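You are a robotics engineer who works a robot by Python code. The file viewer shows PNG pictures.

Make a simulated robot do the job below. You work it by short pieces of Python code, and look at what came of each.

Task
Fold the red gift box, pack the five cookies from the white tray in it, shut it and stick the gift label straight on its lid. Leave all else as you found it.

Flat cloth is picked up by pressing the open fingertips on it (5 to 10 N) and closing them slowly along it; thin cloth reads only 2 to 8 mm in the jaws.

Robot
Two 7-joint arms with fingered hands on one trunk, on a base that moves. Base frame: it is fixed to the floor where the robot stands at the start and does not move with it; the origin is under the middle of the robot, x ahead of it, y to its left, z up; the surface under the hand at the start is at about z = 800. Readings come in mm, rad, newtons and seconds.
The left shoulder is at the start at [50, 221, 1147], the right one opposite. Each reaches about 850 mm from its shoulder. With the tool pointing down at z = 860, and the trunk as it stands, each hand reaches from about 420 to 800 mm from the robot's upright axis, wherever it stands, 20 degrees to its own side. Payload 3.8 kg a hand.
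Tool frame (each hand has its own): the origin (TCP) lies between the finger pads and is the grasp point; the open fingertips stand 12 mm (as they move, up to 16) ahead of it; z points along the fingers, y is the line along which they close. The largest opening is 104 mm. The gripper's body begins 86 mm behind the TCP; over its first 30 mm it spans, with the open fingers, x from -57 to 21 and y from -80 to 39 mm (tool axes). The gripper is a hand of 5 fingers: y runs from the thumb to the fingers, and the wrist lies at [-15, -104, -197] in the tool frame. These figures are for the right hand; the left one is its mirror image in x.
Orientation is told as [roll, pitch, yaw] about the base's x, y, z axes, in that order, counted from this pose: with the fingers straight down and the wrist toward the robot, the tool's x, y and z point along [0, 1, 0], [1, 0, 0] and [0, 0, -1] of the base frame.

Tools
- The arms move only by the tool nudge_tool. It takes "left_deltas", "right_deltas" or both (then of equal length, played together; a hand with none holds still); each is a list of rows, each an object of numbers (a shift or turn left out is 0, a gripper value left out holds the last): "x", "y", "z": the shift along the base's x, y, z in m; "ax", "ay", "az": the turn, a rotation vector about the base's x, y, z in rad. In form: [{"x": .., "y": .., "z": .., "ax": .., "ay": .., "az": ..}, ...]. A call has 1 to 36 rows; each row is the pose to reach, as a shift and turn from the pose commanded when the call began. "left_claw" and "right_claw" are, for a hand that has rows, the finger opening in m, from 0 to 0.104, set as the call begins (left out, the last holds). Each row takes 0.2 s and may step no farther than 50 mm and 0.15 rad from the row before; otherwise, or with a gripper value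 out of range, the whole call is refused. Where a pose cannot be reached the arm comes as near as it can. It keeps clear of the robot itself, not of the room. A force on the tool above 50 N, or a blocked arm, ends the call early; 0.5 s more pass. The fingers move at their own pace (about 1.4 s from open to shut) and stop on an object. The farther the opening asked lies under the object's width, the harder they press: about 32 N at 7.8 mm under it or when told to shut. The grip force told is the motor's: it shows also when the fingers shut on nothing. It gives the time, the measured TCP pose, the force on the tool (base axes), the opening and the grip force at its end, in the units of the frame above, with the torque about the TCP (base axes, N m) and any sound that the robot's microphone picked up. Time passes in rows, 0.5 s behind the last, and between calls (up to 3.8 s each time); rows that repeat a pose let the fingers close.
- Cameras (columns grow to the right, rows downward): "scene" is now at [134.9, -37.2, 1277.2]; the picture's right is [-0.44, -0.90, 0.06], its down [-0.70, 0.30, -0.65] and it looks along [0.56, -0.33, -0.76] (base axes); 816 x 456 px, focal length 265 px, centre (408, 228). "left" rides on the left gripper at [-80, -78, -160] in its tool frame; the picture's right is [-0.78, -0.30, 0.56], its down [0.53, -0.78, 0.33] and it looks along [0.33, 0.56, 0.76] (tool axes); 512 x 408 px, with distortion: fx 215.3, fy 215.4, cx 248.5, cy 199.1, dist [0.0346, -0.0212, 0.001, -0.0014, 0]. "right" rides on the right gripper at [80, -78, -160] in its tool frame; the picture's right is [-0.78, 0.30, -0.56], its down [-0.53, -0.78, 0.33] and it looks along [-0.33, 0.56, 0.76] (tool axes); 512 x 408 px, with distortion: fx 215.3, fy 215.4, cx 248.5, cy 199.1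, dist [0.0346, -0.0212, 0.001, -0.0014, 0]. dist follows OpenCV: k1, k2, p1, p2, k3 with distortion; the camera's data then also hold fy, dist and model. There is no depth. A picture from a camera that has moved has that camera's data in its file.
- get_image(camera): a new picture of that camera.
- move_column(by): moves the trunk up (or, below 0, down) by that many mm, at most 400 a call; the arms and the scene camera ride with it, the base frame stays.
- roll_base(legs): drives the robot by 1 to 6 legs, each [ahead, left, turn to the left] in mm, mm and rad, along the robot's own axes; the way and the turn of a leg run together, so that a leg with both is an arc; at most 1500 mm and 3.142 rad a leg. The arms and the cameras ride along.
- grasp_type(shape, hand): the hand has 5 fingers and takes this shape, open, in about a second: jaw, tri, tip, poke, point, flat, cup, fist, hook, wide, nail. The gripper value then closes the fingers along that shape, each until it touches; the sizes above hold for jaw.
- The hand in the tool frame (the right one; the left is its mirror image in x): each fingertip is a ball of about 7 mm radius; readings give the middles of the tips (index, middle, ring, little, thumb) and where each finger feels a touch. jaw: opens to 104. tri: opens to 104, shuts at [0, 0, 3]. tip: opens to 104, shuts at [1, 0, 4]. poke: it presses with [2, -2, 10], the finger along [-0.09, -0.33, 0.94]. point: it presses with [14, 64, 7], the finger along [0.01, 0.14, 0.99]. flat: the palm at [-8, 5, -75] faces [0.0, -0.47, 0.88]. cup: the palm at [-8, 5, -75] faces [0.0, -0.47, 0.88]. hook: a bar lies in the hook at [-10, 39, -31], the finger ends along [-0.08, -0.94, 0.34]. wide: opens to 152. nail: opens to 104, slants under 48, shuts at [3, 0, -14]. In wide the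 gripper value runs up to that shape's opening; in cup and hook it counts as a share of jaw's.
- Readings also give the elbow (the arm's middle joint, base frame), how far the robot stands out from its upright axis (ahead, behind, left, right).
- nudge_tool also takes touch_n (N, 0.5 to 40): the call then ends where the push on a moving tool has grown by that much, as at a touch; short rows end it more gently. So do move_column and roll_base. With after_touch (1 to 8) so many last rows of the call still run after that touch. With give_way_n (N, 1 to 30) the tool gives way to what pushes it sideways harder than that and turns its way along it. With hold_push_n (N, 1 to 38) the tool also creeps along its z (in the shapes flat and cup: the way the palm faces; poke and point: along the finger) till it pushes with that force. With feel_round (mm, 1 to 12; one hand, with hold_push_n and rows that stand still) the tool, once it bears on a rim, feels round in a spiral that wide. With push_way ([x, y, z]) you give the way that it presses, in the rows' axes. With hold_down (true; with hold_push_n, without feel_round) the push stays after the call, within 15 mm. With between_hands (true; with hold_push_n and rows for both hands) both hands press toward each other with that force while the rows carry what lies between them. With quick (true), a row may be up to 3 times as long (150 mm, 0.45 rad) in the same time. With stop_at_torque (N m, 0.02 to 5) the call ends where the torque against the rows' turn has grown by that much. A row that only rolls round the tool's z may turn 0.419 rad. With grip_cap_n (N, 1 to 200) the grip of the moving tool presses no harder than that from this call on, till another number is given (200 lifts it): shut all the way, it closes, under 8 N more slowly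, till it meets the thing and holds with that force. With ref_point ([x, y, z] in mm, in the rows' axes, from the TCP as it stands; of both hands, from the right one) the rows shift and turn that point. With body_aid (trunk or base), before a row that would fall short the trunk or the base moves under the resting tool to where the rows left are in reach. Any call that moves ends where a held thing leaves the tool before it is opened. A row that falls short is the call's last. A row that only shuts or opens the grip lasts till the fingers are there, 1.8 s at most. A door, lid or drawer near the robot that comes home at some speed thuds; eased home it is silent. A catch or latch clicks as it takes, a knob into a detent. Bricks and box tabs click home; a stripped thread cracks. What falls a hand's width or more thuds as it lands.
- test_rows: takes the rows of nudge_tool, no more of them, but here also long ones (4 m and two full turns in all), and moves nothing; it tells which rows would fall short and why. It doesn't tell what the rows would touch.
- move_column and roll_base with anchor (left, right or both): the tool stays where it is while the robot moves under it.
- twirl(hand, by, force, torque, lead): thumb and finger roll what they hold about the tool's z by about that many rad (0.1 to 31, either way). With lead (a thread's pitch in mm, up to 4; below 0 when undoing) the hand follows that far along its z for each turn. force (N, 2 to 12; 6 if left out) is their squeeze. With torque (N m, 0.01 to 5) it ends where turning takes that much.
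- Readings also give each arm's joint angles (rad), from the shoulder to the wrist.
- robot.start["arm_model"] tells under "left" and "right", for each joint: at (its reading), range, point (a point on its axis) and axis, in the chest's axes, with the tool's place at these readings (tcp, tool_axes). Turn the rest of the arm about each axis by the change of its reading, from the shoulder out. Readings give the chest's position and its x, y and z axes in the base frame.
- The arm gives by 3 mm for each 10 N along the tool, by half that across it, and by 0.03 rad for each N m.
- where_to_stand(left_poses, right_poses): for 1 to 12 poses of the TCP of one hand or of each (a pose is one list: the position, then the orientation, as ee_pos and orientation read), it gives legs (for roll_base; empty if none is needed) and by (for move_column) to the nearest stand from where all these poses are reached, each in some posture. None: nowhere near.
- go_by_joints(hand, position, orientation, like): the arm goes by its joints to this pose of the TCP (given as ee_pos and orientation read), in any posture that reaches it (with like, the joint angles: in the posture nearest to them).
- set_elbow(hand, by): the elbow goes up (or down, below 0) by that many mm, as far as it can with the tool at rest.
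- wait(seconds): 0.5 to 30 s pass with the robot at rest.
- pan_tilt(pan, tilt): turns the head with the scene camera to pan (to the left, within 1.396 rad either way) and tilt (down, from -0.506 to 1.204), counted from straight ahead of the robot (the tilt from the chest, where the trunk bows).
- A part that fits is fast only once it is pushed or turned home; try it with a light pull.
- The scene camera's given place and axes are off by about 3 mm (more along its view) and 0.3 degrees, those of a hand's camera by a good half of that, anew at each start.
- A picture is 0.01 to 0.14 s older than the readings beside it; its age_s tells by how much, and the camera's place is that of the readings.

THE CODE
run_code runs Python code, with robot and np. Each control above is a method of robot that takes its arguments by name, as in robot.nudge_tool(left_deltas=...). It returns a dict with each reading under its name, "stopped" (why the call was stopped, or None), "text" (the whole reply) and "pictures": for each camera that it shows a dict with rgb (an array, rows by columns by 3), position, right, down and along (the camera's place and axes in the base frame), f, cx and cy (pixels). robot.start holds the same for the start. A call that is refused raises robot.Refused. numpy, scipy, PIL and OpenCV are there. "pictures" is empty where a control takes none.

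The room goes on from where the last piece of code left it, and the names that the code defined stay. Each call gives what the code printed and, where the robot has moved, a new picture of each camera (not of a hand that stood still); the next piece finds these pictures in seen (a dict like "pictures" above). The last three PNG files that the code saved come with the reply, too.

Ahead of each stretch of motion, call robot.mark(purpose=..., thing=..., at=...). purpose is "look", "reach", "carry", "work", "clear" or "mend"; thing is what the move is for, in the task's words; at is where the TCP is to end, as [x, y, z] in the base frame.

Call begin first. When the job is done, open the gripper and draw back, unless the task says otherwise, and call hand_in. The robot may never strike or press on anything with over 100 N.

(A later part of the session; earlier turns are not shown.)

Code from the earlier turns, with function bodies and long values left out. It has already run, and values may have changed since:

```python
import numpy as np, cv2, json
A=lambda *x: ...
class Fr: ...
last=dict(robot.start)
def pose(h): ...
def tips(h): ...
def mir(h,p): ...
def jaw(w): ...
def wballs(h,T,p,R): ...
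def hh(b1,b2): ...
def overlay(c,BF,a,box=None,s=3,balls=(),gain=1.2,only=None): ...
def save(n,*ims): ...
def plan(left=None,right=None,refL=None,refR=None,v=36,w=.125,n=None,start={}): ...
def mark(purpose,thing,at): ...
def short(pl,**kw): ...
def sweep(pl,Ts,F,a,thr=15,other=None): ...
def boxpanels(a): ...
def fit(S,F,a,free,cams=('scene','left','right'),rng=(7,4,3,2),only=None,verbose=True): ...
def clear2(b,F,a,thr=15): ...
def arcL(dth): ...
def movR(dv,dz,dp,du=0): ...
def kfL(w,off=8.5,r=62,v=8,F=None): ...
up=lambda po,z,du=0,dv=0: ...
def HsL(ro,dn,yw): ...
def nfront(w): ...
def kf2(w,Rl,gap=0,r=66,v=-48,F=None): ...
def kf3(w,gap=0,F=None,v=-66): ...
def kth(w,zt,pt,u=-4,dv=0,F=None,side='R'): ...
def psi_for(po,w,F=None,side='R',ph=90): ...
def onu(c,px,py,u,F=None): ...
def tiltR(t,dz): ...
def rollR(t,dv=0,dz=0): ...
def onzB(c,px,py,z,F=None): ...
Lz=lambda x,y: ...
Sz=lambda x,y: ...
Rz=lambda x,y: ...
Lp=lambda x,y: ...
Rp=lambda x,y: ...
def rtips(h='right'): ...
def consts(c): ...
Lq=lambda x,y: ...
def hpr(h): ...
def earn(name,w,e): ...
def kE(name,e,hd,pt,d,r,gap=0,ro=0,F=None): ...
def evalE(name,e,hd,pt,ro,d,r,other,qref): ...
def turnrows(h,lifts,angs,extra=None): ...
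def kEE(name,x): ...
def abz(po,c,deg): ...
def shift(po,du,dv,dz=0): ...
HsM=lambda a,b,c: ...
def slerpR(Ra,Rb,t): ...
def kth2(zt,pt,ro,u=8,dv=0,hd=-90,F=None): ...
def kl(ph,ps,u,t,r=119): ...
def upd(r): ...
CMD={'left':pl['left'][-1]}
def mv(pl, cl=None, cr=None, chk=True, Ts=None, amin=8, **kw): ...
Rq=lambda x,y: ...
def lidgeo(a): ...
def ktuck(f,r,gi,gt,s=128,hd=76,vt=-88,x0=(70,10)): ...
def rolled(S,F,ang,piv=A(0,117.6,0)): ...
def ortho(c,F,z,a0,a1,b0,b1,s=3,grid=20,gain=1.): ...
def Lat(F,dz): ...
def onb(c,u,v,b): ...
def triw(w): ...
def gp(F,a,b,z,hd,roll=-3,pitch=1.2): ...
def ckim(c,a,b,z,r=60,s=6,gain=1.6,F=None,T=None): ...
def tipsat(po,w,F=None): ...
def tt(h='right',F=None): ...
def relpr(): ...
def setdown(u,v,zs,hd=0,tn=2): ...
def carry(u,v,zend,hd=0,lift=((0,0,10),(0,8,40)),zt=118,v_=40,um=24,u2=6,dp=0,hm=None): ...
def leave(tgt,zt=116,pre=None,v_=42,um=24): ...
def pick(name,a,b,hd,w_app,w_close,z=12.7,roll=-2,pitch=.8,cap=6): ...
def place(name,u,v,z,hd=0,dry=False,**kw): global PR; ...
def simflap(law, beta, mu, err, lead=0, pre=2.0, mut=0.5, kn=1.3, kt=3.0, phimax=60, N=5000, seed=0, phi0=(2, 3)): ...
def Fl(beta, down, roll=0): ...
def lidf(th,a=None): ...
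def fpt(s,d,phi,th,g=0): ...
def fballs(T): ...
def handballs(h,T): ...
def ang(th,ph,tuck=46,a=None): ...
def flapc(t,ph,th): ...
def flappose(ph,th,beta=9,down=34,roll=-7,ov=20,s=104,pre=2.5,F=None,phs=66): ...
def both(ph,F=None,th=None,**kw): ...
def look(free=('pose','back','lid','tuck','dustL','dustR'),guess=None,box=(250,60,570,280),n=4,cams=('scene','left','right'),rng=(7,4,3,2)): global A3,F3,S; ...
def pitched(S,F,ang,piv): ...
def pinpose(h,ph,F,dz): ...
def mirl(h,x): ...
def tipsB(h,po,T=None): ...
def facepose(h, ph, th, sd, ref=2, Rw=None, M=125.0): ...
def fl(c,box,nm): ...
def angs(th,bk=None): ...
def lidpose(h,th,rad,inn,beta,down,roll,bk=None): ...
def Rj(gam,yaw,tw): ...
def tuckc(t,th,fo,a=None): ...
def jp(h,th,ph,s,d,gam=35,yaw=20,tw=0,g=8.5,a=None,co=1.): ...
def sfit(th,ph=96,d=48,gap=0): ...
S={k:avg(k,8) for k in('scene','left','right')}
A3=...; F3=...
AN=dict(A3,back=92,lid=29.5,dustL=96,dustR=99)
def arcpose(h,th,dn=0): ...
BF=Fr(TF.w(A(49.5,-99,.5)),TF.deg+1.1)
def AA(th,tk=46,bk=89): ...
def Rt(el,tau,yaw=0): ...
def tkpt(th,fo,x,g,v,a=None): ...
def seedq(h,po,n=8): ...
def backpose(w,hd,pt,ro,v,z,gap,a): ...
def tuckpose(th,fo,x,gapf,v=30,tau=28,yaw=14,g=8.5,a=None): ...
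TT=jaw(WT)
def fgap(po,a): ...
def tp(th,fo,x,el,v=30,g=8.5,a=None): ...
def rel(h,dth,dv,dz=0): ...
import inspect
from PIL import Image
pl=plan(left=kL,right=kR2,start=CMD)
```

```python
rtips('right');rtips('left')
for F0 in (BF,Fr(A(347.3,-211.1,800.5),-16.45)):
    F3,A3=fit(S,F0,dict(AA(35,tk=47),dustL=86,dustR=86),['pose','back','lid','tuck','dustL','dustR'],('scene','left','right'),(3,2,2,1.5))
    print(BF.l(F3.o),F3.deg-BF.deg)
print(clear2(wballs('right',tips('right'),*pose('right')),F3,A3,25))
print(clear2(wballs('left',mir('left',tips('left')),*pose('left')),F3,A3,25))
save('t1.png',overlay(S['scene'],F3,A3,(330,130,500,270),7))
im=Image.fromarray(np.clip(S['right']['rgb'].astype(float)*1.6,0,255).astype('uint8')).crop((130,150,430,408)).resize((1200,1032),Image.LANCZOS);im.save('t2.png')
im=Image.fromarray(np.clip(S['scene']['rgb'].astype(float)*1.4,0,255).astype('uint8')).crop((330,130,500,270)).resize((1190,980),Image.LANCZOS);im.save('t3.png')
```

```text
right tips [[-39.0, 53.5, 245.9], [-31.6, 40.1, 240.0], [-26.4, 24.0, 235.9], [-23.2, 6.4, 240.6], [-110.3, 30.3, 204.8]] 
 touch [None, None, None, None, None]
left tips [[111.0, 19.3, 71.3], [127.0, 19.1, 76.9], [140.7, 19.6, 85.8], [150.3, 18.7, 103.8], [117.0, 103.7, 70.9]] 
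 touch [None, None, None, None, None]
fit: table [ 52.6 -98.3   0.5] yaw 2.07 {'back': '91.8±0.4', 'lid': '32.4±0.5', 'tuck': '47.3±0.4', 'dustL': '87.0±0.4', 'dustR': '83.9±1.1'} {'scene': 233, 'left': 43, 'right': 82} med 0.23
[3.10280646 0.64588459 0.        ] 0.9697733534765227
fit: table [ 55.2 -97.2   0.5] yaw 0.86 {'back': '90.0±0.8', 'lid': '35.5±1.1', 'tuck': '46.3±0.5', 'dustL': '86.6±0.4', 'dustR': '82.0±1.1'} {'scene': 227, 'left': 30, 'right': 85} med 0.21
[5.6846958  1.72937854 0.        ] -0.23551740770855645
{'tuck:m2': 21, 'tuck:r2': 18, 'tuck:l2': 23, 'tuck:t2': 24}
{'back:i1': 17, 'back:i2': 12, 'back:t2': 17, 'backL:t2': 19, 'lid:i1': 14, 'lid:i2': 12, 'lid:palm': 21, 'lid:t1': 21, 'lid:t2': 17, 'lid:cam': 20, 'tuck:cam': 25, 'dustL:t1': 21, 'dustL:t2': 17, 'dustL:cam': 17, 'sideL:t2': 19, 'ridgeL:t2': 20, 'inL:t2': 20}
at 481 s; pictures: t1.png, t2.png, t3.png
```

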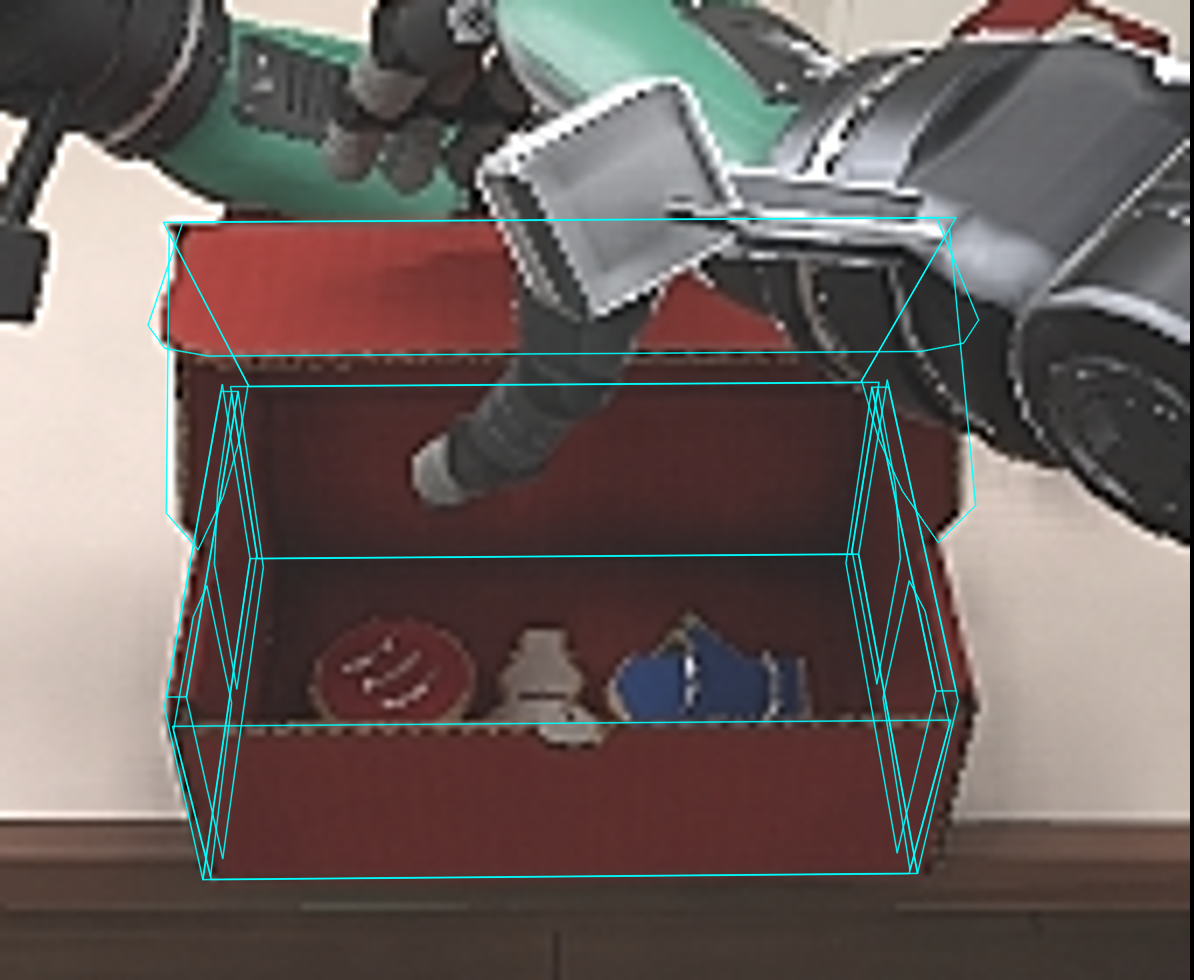

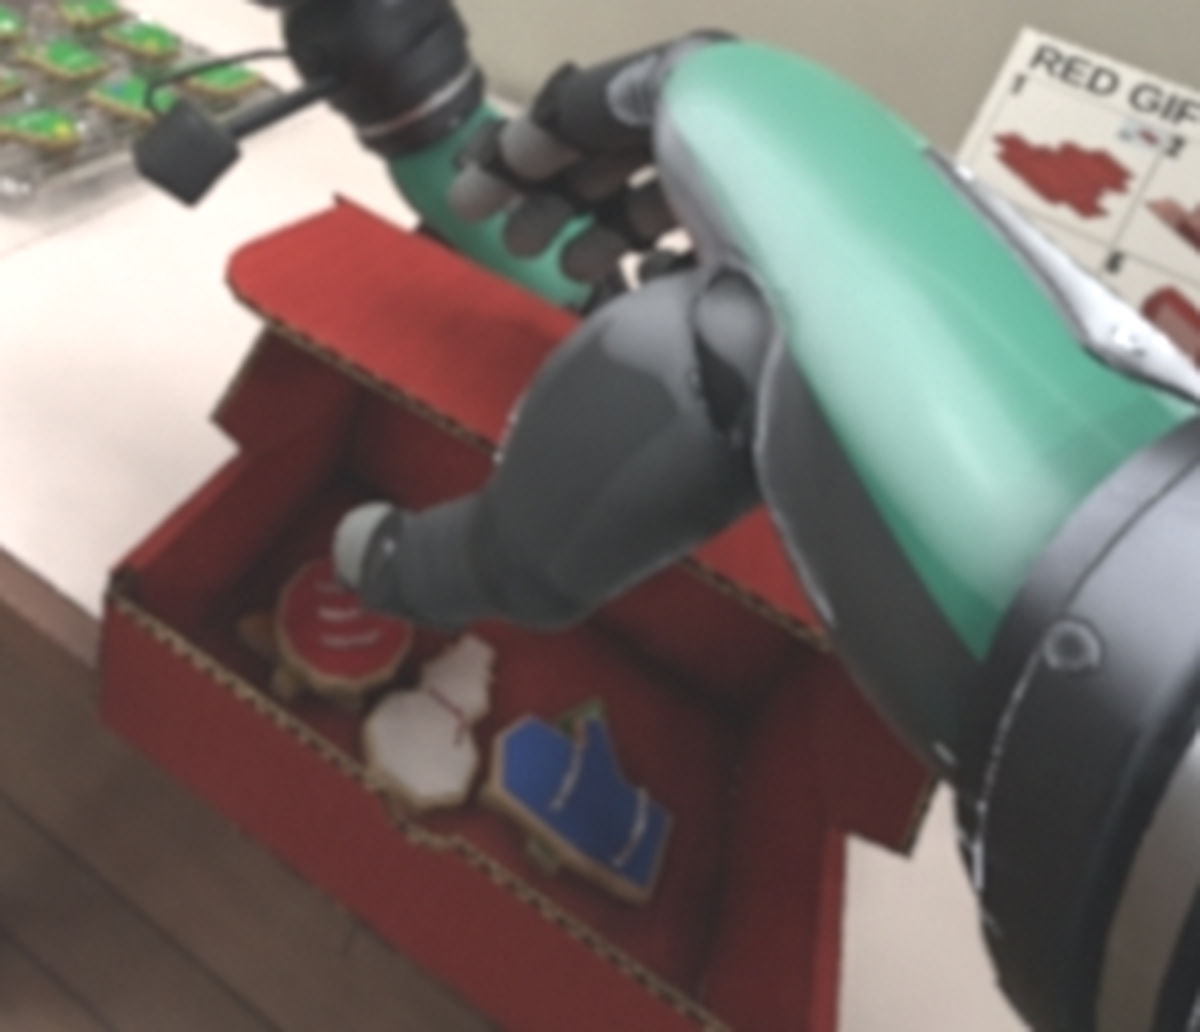

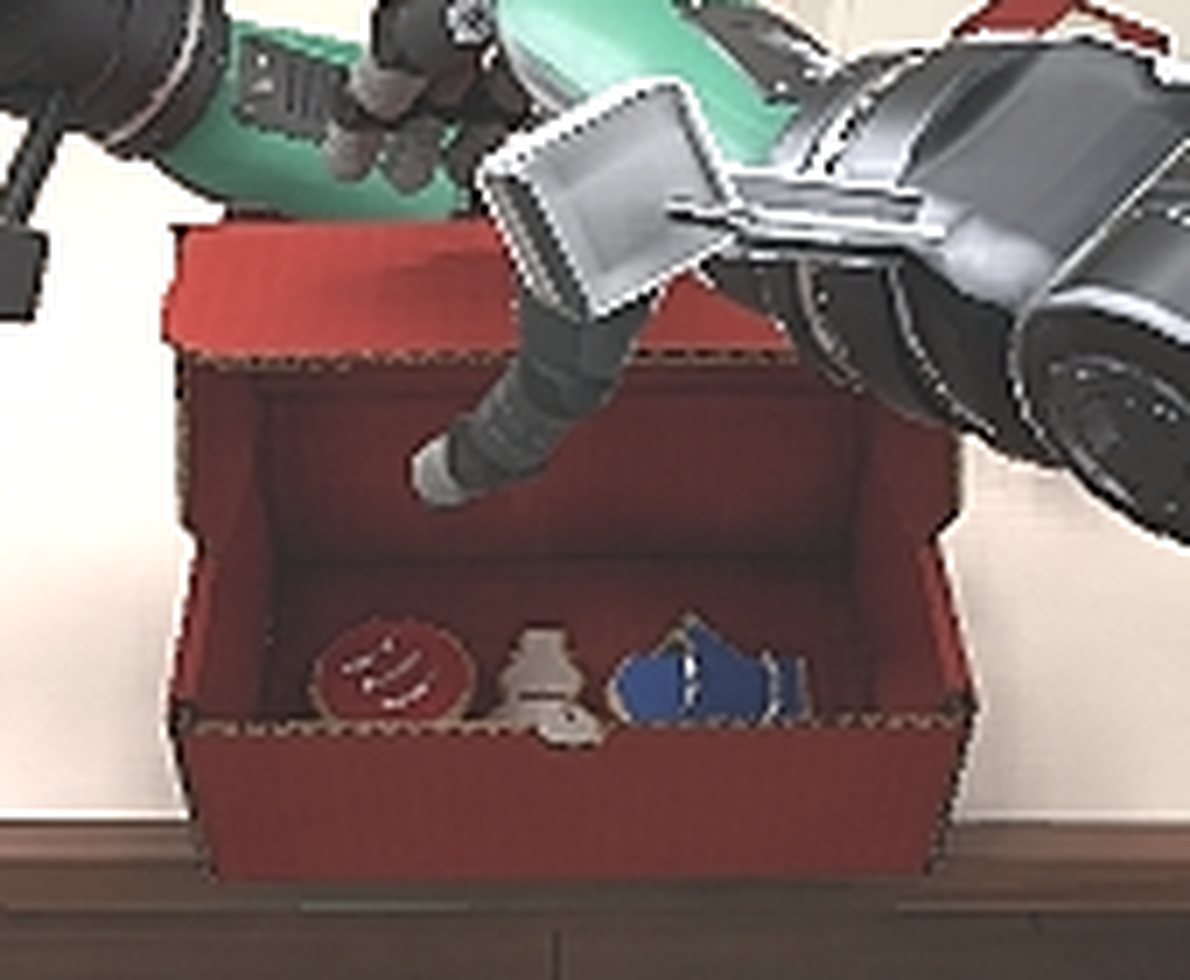

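```python
BF=Fr(BF.w(A(4.2,1.2,0)),BF.deg-0.1)
AN=dict(AN,**{k:v for k,v in AA(35,46.5,90).items()})
for hd in (-90,-88,-87,-86):
    po=backpose(68,hd,3,20,20,70,0,AA(50,bk=90));print(hd,BF.l(po[0]).round(1),clear2(wballs('left',jaw(68),*po),BF,AA(40,bk=90),8))
LB0=backpose(68,-87.5,3,20,20,70,0.5,AA(50,bk=90))
def tq(th,fo,x,el,g=8.5,v=30): return tp(th,fo,x,el,v=v,g=g,a=AA(th,fo,90))
k0=(CMD['right'][0]+BF.R@A(4,0,24),CMD['right'][1])
kR=[k0,tq(35,46,70,28,g=23),tq(37,46,68,27,g=10),tq(43,50,67,26),tq(49,56,65,25)]
pl=plan(left=[LB0],right=kR,start=CMD,v=24)
print(short(pl))
for i,(p,R) in enumerate(pl['right']): print(i,BF.l(p+R@TT[4]).round(0),clear2(wballs('right',TT,p,R),BF,AA(34,46.5,90),14))
for th,fo,x,el in [(43,50,67,26),(49,56,65,25),(50,65,62,25),(50,80,56,25),(50,92,51,22),(50,103,46,15),(50,103,46,8),(50,103,46,4)]:
    po=tq(th,fo,x,el);print(th,fo,x,el,BF.l(po[0]+po[1]@TT[4]).round(0),clear2(wballs('right',TT,*po),BF,AA(th,fo,90),10),round(fgap(po,AA(th,fo,90)),1),hh(wballs('left',jaw(68),*LB0),wballs('right',TT,*po)))
```

```text
-90 [97.9 61.1 73.2] {'back:i2': 0, 'back:t2': 5, 'lid:i1': 4, 'lid:i2': 0, 'lid:t2': 5, 'dustL:t2': 6}
-88 [96.4 61.3 73.2] {'back:i2': 0, 'back:t2': 2, 'backL:t2': 7, 'lid:i1': 4, 'lid:i2': 0, 'lid:t2': 2, 'dustL:t2': 3, 'sideL:t2': 7, 'ridgeL:t2': 7, 'inL:t2': 7}
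-87 [95.7 61.3 73.2] {'back:i2': 0, 'back:t2': 1, 'backL:t2': 6, 'lid:i1': 4, 'lid:i2': 0, 'lid:t2': 1, 'dustL:t2': 2, 'sideL:t2': 6, 'ridgeL:t2': 6, 'inL:t2': 6}
-86 [95.2 61.4 73.2] {'back:i2': 0, 'back:t2': 0, 'backL:t2': 5, 'lid:i1': 5, 'lid:i2': 0, 'lid:t1': 8, 'lid:t2': 0, 'dustL:t1': 8, 'dustL:t2': 1, 'sideL:t2': 5, 'ridgeL:t2': 5, 'inL:t2': 5}
N=7 every row is in reach
0 [-114.   28.  217.] {}
1 [-104.   29.  233.] {}
2 [-77.  30. 240.] {'tuck:t2': 11}
3 [-79.  30. 224.] {'tuck:t2': -5}
4 [-90.  30. 204.] {'tuck:t2': 5}
5 [-99.  30. 183.] {'lid:m2': 5, 'lid:r2': -2, 'lid:l2': 2, 'tuck:i2': 1, 'tuck:m2': -5, 'tuck:r2': -7, 'tuck:l2': 0}
6 [-101.   30.  174.] {'lid:i2': 14, 'lid:m2': 6, 'lid:r2': 0, 'lid:l2': 0, 'tuck:i2': -8, 'tuck:m2': -8, 'tuck:r2': -6, 'tuck:l2': -7}
43 50 67 26 [-93.  30. 199.] {'tuck:t2': -1} 29.8 (75, 'cam', 'i2')
49 56 65 25 [-101.   30.  174.] {'tuck:t2': -1} 17.5 (65, 'cam', 'i2')
50 65 62 25 [-98.  30. 162.] {'tuck:t2': -1} 13.2 (62, 'palm', 'r2')
50 80 56 25 [-86.  30. 151.] {'tuck:t2': -1} 12.1 (48, 'palm', 'r2')
50 92 51 22 [-76.  30. 146.] {'tuck:t2': -1} 12.2 (34, 'palm', 'r2')
50 103 46 15 [-67.  30. 143.] {'tuck:t2': 0} 10.6 (20, 'palm', 'r2')
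50 103 46 8 [-67.  30. 143.] {'lid:i2': 7, 'lid:m2': 4, 'lid:r2': 4, 'tuck:t2': 0} 3.5 (16, 'palm', 'r2')
50 103 46 4 [-67.  30. 143.] {'lid:i2': 3, 'lid:m2': -1, 'lid:r2': 0, 'lid:l2': 8, 'tuck:t2': 0} -0.9 (14, 'palm', 'r2')
at 481 s; pictures: scene
```

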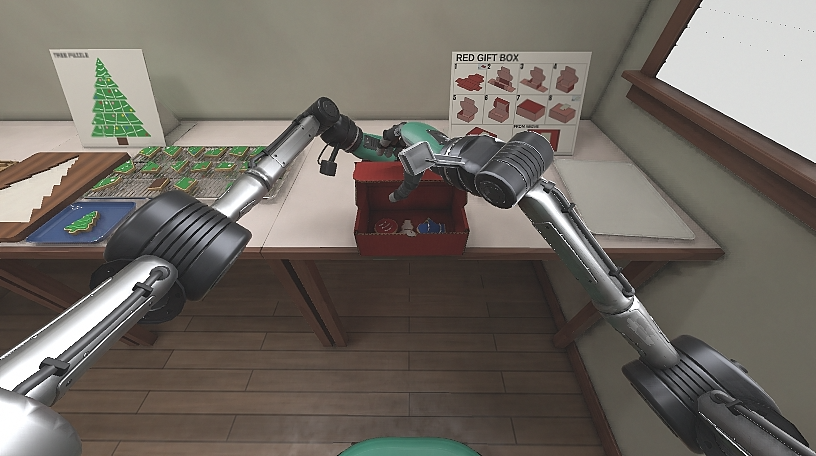

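```python
k0=(CMD['right'][0]+BF.R@A(5,0,25),CMD['right'][1])
kR=[k0,tq(35,46,66,28,g=23),tq(37,46,64,27,g=10),tq(43,50,64,26),tq(49,56,63,25)]
pl=plan(left=[LB0],right=kR,start=CMD,v=17)
N=len(pl['right']);print(N)
pl['left']=plan(left=[LB0],start=CMD,n=4)['left']+[LB0]*(N-4)
mark('work','fold the tuck flap of the red gift box',kR[-1][0])
r=mv(pl)
rtips('right');rtips('left')
look(free=('pose','back','lid','tuck','dustL','dustR'),guess=dict(AA(49,56,90),dustL=88,dustR=88),rng=(6,4,3,2))
print(BF.l(F3.o),F3.deg-BF.deg)
```

```text
10
stopped: None t 483.0
  left B [95.2 60.1 72.7] F [-0.7  0.5 -0.8] M [0.01 0.01 0.01] w 68.2 g 0.1 q [ 1.2  0.2 -0.8  0.8  1.3 -1.2 -1.4]
  right B [-60.3  37.4 193.6] F [-0.2  0.4  1.7] M [ 0.02  0.05 -0.05] w 68.7 g 0.1 q [ 0.7  0.4 -0.6  2.1  0.5 -1.1  0.7]
  > right_touch: [-, -, -, -, [-5.1, -46.0, 11.3]]
  > left joints allow a turn about the tool's z of: [0.349, -1.222]
  > right joints allow a turn about the tool's z of: [1.396, -3.665]
  > stops so far: 1
  off left [-1.4 -1.2 -0.5] 0.5
  off right [ 1.9 -0.9 -0.9] 0.5
right tips [[-24.5, 53.2, 210.8], [-17.4, 39.8, 204.6], [-12.4, 23.8, 200.2], [-8.8, 6.2, 204.8], [-97.7, 29.7, 173.5]] 
 touch [None, None, None, None, [-95.8, 29.0, 163.0]]
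left tips [[92.1, 17.8, 68.9], [108.0, 18.1, 74.5], [121.7, 19.0, 83.5], [131.3, 18.4, 101.4], [95.2, 102.3, 68.7]] 
 touch [None, None, None, None, None]
fit: table [ 53.7 -96.9   0.5] yaw 0.74 {'back': '91.4±0.3', 'lid': '47.8±0.4', 'tuck': '63.6±0.8', 'dustL': '88.5±0.9', 'dustR': '82.6±2.1'} {'scene': 208, 'left': 84, 'right': 103} med 0.28
[-0.00463917  0.77385928  0.        ] -0.26289005696613543
at 483 s; pictures: scene, right, left, t1.png, t2.png
```

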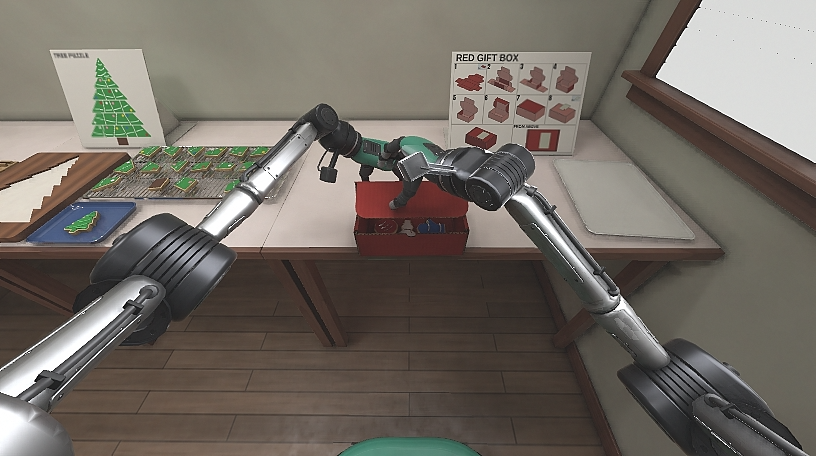

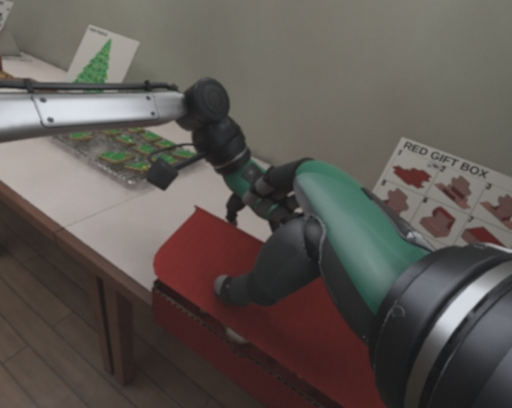

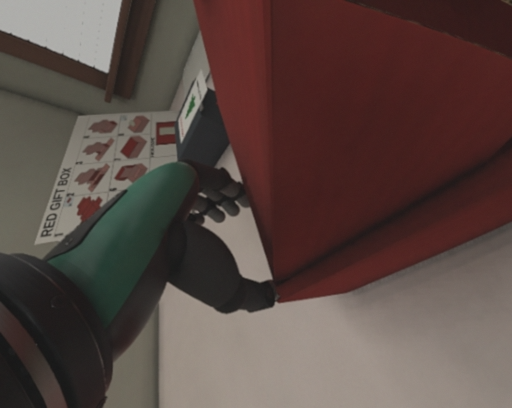

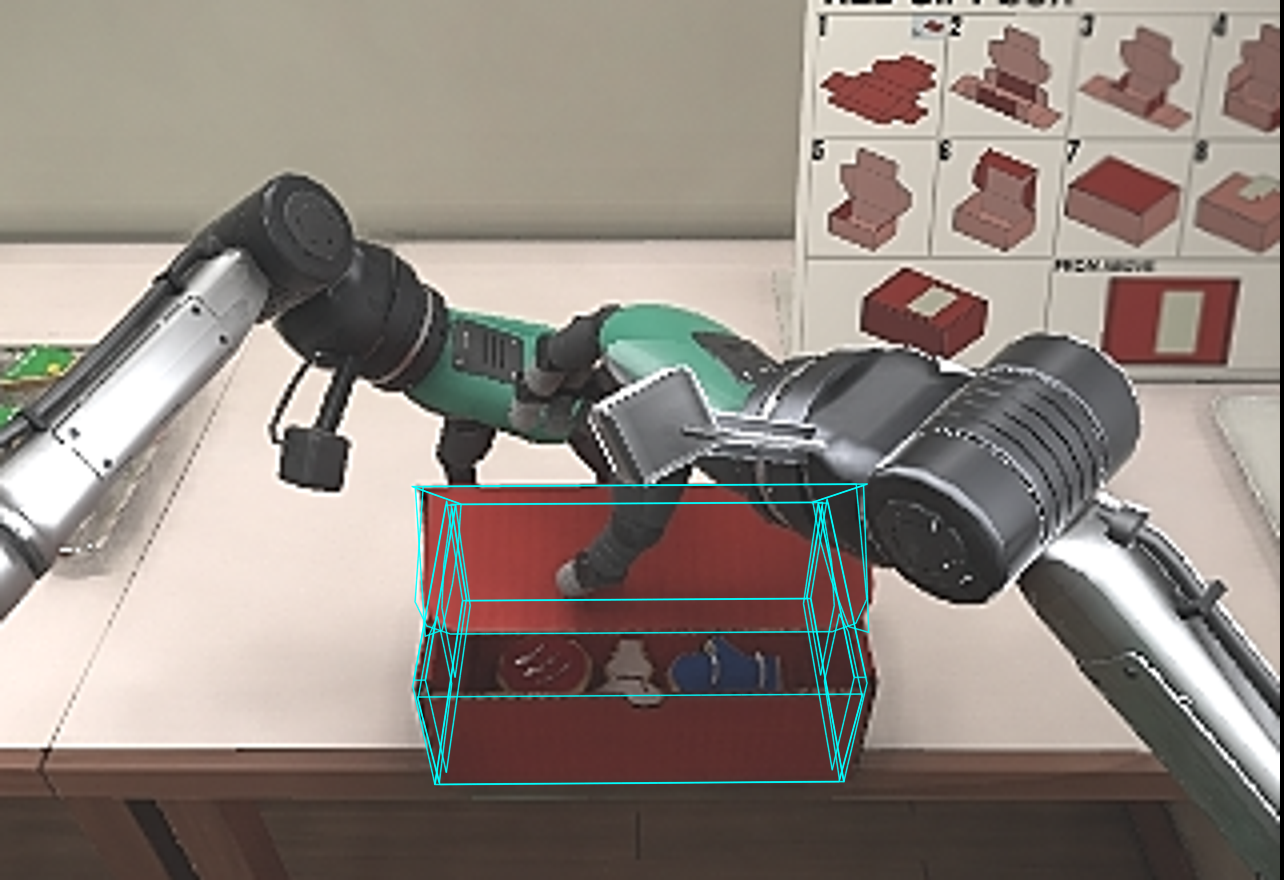

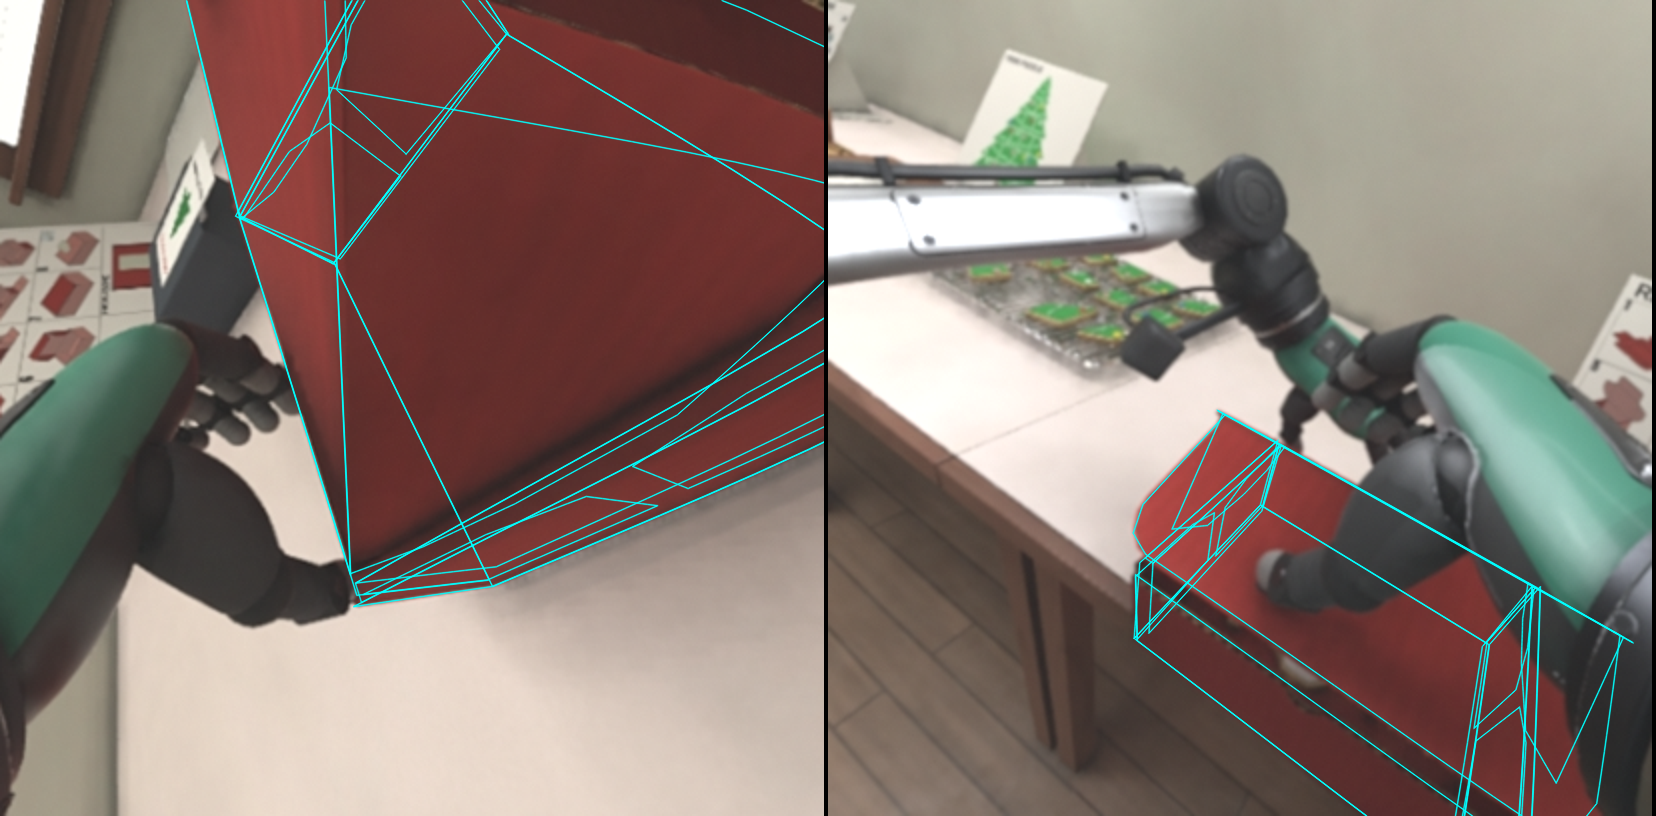

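```python
p,R=pose('right');th=A3['back']+A3['lid']-90
print(th,tuckc(BF.l(p+R@tips('right')[4]),th,A3['tuck'],A3),tuckc(BF.l(p+R@np.array(last['right_touch'][4])),th,A3['tuck'],A3))
print(R@TT[4]-R@tips('right')[4])
def tq(th,fo,x,el,g=11,v=30): return tp(th,fo,x,el,v=v,g=g,a=AA(th,fo,91))
kR=[tq(50,72,58,25),tq(50,82,54,24),tq(50,92,50,20),tq(50,100,46,12)]
pl=plan(right=kR,start=CMD,v=8,w=.05)
print(short(pl))
for k,(th,fo) in zip(kR,[(50,72),(50,82),(50,92),(50,100)]): print(BF.l(k[0]+k[1]@TT[4]).round(0),clear2(wballs('right',TT,*k),BF,AA(th,fo,91),12),hh(wballs('left',jaw(68),*LB0),wballs('right',TT,*k)))
for th,el in [(50,5),(55,0),(60,-5),(64,-9),(68,-13)]:
    k=tq(th,103,45,el);print(th,el,BF.l(k[0]+k[1]@TT[4]).round(0),clear2(wballs('right',TT,*k),BF,AA(th,103,91),12),hh(wballs('left',jaw(68),*LB0),wballs('right',TT,*k)),np.round(boxpanels(AA(th,103,91))['tuck'][3],1))
print(np.round(boxpanels(AA(50,103,91))['front'],1))
```

```text
49.22326295837948 [57.7 29.7 15. ] [60.  29.   4.6]
[ 0.05647334 -0.57234049  0.06171007]
N=9 every row is in reach
[-95.  30. 159.] {'tuck:t2': 2} (58, 'palm', 'r2')
[-87.  30. 153.] {'tuck:t2': 2} (48, 'palm', 'r2')
[-79.  30. 148.] {'lid:m2': 11, 'tuck:t2': 2} (36, 'palm', 'r2')
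[-72.  30. 146.] {'lid:i2': 10, 'lid:m2': 7, 'lid:r2': 8, 'tuck:t2': 2} (24, 'palm', 'r2')
50 5 [-70.  30. 145.] {'lid:i2': 4, 'lid:m2': 1, 'lid:r2': 1, 'lid:l2': 10, 'tuck:t2': 2} (18, 'palm', 'r2') [-74.  -86.  112.8]
55 0 [-75.  30. 132.] {'lid:i2': -7, 'lid:m2': -6, 'lid:r2': -5, 'lid:l2': -3, 'tuck:t2': 2} (15, 'palm', 'm1') [-76.  -86.   99.6]
60 -5 [-78.  30. 119.] {'lid:i2': -6, 'lid:m2': -7, 'lid:r2': -6, 'lid:l2': -8, 'lid:t1': 7, 'lid:t2': 8, 'tuck:t1': 7, 'tuck:t2': 2} (14, 'palm', 'm1') [-76.8 -86.   86.3]
64 -9 [-80.  30. 108.] {'lid:i1': 6, 'lid:i2': -8, 'lid:m1': 4, 'lid:m2': -9, 'lid:r1': 1, 'lid:r2': -7, 'lid:l1': 5, 'lid:l2': -8, 'lid:t1': 2, 'lid:t2': 2, 'tuck:t1': 2, 'tuck:t2': 2} (18, 'palm', 'm1') [-76.7 -86.   75.6]
68 -13 [-82.  30.  97.] {'front:t2': 6, 'lid:i1': -5, 'lid:i2': -7, 'lid:m1': -9, 'lid:m2': -8, 'lid:r1': -9, 'lid:r2': -8, 'lid:l1': -8, 'lid:l2': -8, 'lid:t1': -3, 'lid:t2': -5, 'tuck:t1': -3, 'tuck:t2': -5} (22, 'palm', 'm1') [-75.7 -86.   65. ]
[[ -77.6 -114.8    1. ]
 [ -83.3 -114.8   82.3]
 [ -83.3  114.8   82.3]
 [ -77.6  114.8    1. ]]
at 483 s; pictures: scene
```

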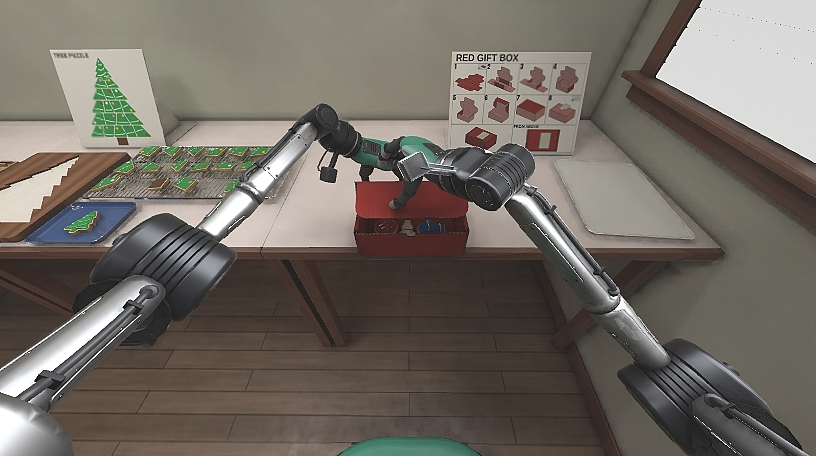

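```python
def tq(th,fo,x,el,g=12,v=30): return tp(th,fo,x,el,v=v,g=g,a=AA(th,fo,91))
kR=[tq(50,72,55,25),tq(50,82,52,24),tq(50,92,49,19),tq(50,100,46,11)]
pl=plan(right=kR,start=CMD,v=8,w=.05)
mark('work','fold the tuck flap of the red gift box',kR[-1][0])
r=mv(pl,grip_cap_n=2)
rtips('right');rtips('left')
look(free=('pose','back','lid','tuck'),guess=dict(AA(50,102,91),dustL=88,dustR=88),rng=(7,5,3,2))
print(BF.l(F3.o),F3.deg-BF.deg)
```

```text
stopped: None t 485.2
  right B [-32.4  39.  155.7] F [-3.5 -0.6  1.9] M [ 0.02  0.09 -0.04] w 70.0 g 0.1 q [ 0.8  0.3 -0.7  1.8  0.6 -1.2  0.7]
  > left_touch: [[-12.5, 45.2, -14.0], -, -, -, -]
  > right_touch: [-, -, -, -, [-2.7, -40.3, 8.0]]
  > right joints allow a turn about the tool's z of: [2.793, -2.443]
  > stops so far: 1
right tips [[6.2, 55.8, 162.8], [11.8, 42.0, 156.0], [15.9, 25.7, 151.6], [20.6, 8.4, 156.4], [-73.5, 30.3, 145.7]] 
 touch [None, None, None, None, [-69.6, 30.7, 140.0]]
left tips [[92.2, 17.7, 69.3], [108.2, 18.1, 74.9], [121.8, 19.0, 83.9], [131.4, 18.4, 101.9], [95.3, 102.3, 68.9]] 
 touch [[79.7, 14.9, 84.0], None, None, None, None]
fit: table [ 59.  -98.1   0.5] yaw 0.88 {'back': '92.2±0.5', 'lid': '47.7±0.6', 'tuck': '89.0±0.6'} {'scene': 238, 'left': 46, 'right': 100} med 0.31
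[ 5.32496006 -0.42805218  0.        ] -0.11591670736156345
at 485 s; pictures: scene, right, t1.png, t2.png
```

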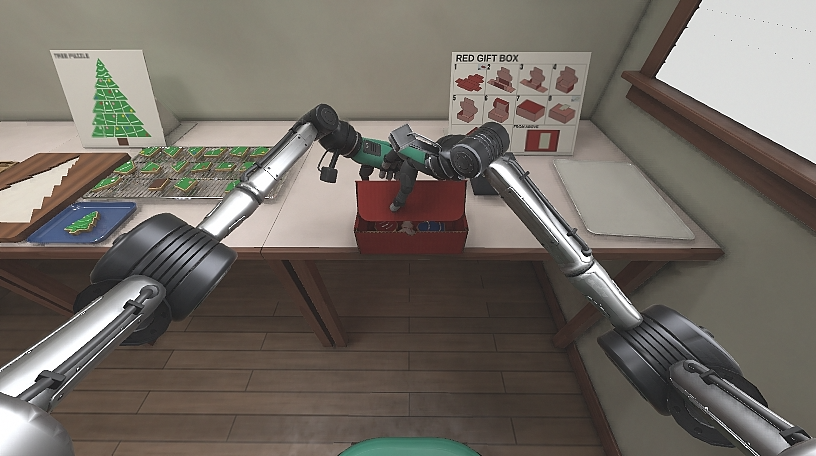

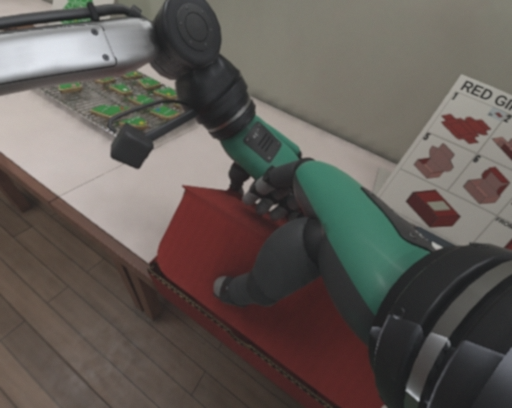

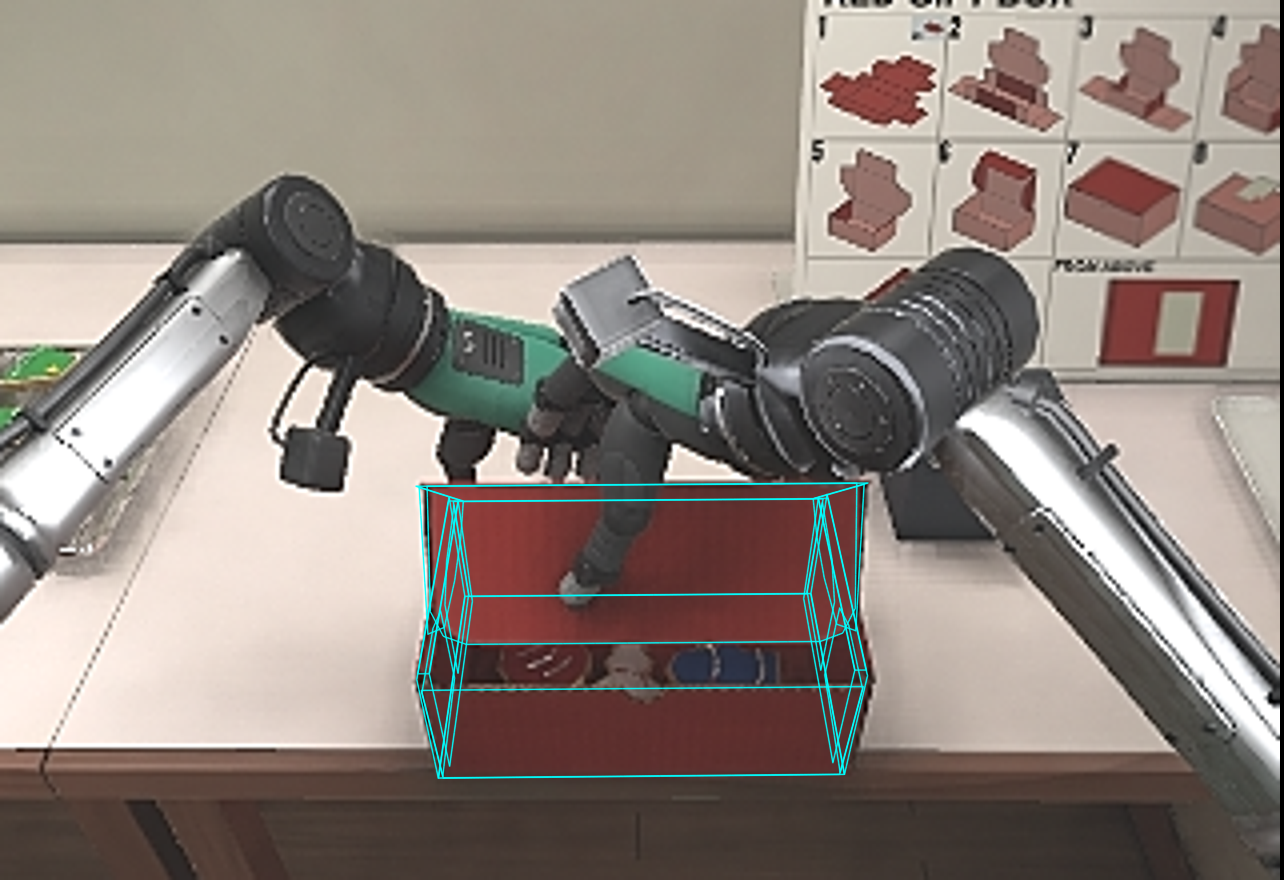

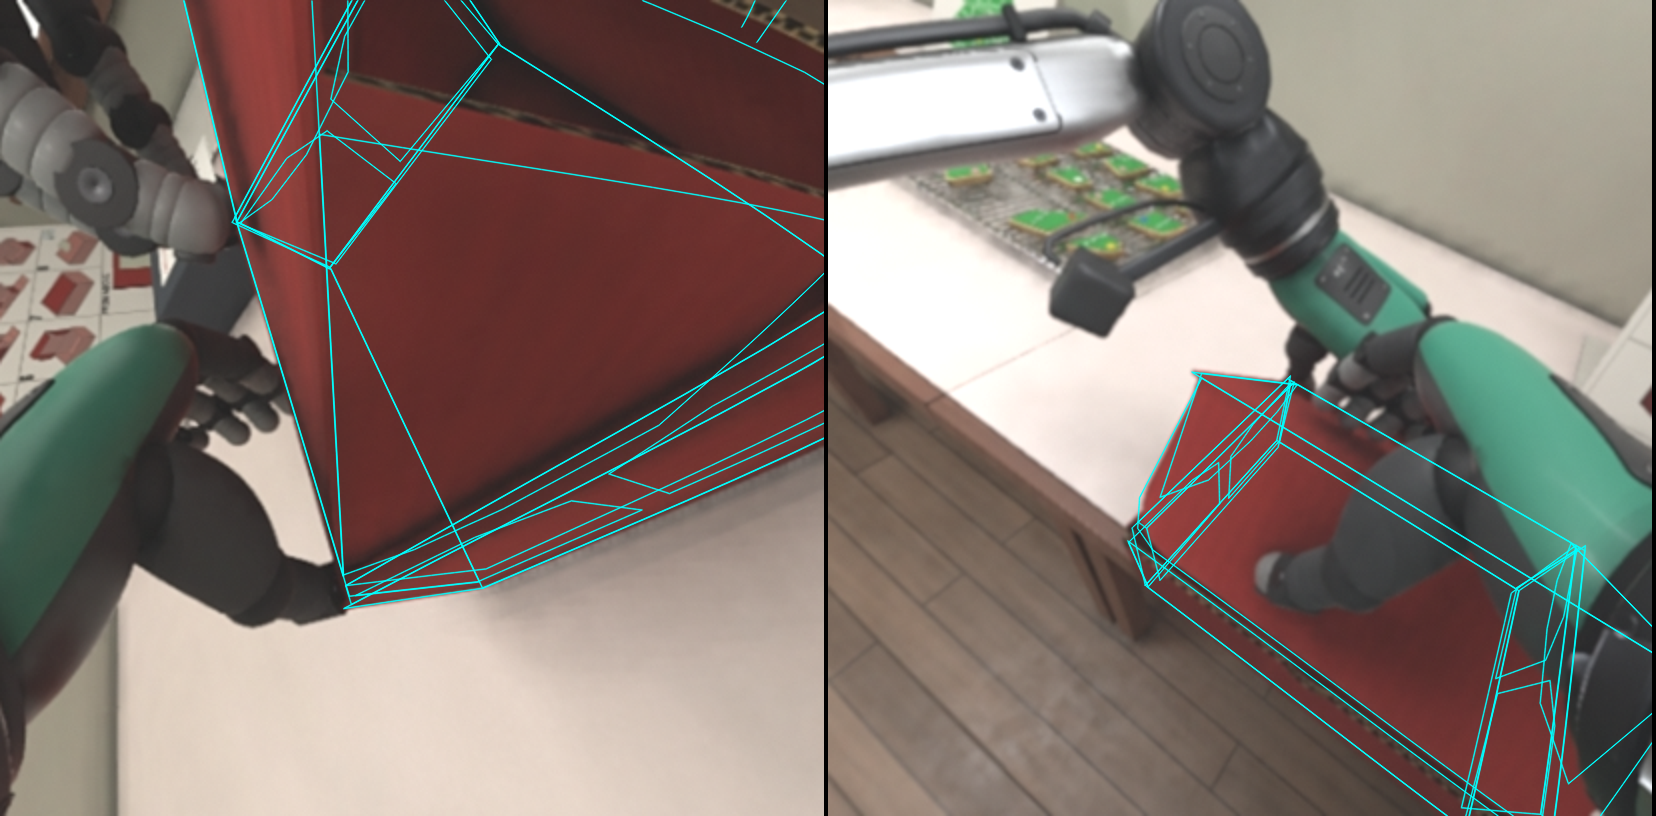

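```python
F4,A4=fit(S,F3,A3,['pose','back','front','lid','tuck'],('scene','left','right'),(3,2,2,1.5));print(BF.l(F4.o))
BF=Fr(BF.w(A(4.5,0,0)),BF.deg-0.1)
BK=92.5
def tq(th,fo,x,el,g=8.5,v=30): return tp(th,fo,x,el,v=v,g=g,a=AA(th,fo,BK))
def elfor(th,fo,x,gap=0):
    els=np.arange(-5,45,.25);gs=[]
    for e in els:
        b=wballs('right',TT,*tq(th,fo,x,e));b=b[b[:,4]<12];h,e_,n=lidf(th,AA(th,fo,BK));gs.append((((BF.l(b[:,:3])-h)@n)-b[:,3]-1.5).min())
    return float(np.interp(gap,gs,els))
p,R=pose('right');print(tuckc(BF.l(p+R@TT[4]),49.9,94,AA(49.9,94,BK)),fgap((p,R),AA(49.9,94,BK)))
for th,fo,x in [(50,102,47),(51,108,45),(54,109,45),(57,109,45),(60,109,45),(63,109,45),(66,109,45),(69,106,43)]:
    e=elfor(th,fo,x);k=tq(th,fo,x,e);print(th,fo,round(e,1),BF.l(k[0]+k[1]@TT[4]).round(0),clear2(wballs('right',TT,*k),BF,AA(th,fo,BK),9),hh(wballs('left',jaw(68),*pose('left')),wballs('right',TT,*k)),np.round(boxpanels(AA(th,fo,BK))['tuck'][3],1))
```

```text
fit: table [ 58.3 -97.4   0.5] yaw 0.34 {'back': '90.7±0.4', 'front': '88.2±0.4', 'lid': '49.7±0.5', 'tuck': '88.1±0.5'} {'scene': 223, 'left': 62, 'right': 95} med 0.15
[4.62667086 0.23919142 0.        ]
[49.7 29.6  8.7] 2.9346228573888844
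50 102 44.8 [-71.  30. 143.] {'tuck:t2': -1} (51, 'palm', 'r2') [-77.4 -86.  113.4]
51 108 44.8 [-67.  30. 139.] {'tuck:t2': -1} (47, 'palm', 'r2') [-70.6 -86.  107.5]
54 109 44.8 [-69.  30. 132.] {'tuck:t2': -1} (44, 'palm', 'r2') [-70.4 -86.   99.5]
57 109 44.8 [-72.  30. 124.] {'tuck:t2': -1} (42, 'palm', 'r2') [-71.  -86.   91.9]
60 109 44.8 [-74.  30. 116.] {'tuck:t2': -1} (41, 'palm', 'r2') [-71.3 -86.   84.3]
63 109 44.8 [-75.  30. 109.] {'tuck:t2': -1} (40, 'palm', 'r2') [-71.1 -86.   76.7]
66 109 44.8 [-76.  30. 101.] {'tuck:t2': 0} (40, 'palm', 'r2') [-70.6 -86.   69.1]
69 106 44.8 [-79.  30.  95.] {'front:t2': 5, 'tuck:t2': 0} (43, 'palm', 'r2') [-73.6 -86.   61.8]
at 485 s; pictures: none, as the robot has not moved
```

```python
def elfor(th,fo,x,gap=0):
    for e in np.arange(45,-10,-.25):
        if fgap(tq(th,fo,x,e),AA(th,fo,BK))<=gap: return float(e)
for th,fo,x in [(50,102,47),(51,108,45),(54,109,45),(57,109,45),(60,109,45),(63,109,45),(66,109,45),(69,106,43)]:
    e=elfor(th,fo,x);k=tq(th,fo,x,e);print(th,fo,round(e,1),BF.l(k[0]+k[1]@TT[4]).round(0),clear2(wballs('right',TT,*k),BF,AA(th,fo,BK),9),hh(wballs('left',jaw(68),*pose('left')),wballs('right',TT,*k)),np.round(boxpanels(AA(th,fo,BK))['tuck'][3],1))
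save('t1.png',overlay(S['scene'],F4,A4,(330,130,500,270),7))
```

```text
50 102 5.5 [-71.  30. 143.] {'lid:i2': 3, 'lid:m2': 0, 'lid:r2': 0, 'lid:l2': 9, 'tuck:t2': -1} (13, 'palm', 'r2') [-77.4 -86.  113.4]
51 108 4.5 [-67.  30. 139.] {'lid:i2': 3, 'lid:m2': 0, 'lid:r2': 0, 'lid:l2': 9, 'tuck:t2': -1} (9, 'palm', 'r2') [-70.6 -86.  107.5]
54 109 7.5 [-69.  30. 132.] {'lid:i2': 4, 'lid:m2': 0, 'lid:r2': 0, 'lid:l2': 8, 'tuck:t2': -1} (11, 'palm', 'r2') [-70.4 -86.   99.5]
57 109 10.5 [-72.  30. 124.] {'lid:i2': 4, 'lid:m2': 0, 'lid:r2': 0, 'lid:l2': 8, 'tuck:t2': -1} (14, 'palm', 'r2') [-71.  -86.   91.9]
60 109 13.5 [-74.  30. 116.] {'lid:i2': 4, 'lid:m2': 0, 'lid:r2': 0, 'lid:l2': 8, 'tuck:t2': -1} (17, 'palm', 'r2') [-71.3 -86.   84.3]
63 109 16.5 [-75.  30. 109.] {'lid:i2': 4, 'lid:m2': 0, 'lid:r2': 0, 'lid:l2': 7, 'tuck:t2': -1} (20, 'palm', 'r2') [-71.1 -86.   76.7]
66 109 19.8 [-76.  30. 101.] {'lid:i2': 5, 'lid:m2': 0, 'lid:r2': 0, 'lid:l2': 7, 'tuck:t2': 0} (23, 'palm', 'r2') [-70.6 -86.   69.1]
69 106 21.5 [-79.  30.  95.] {'front:t2': 5, 'lid:i2': 5, 'lid:m2': 1, 'lid:r2': 0, 'lid:l2': 7, 'tuck:t2': 0} (27, 'palm', 'r2') [-73.6 -86.   61.8]
at 485 s; pictures: t1.png
```

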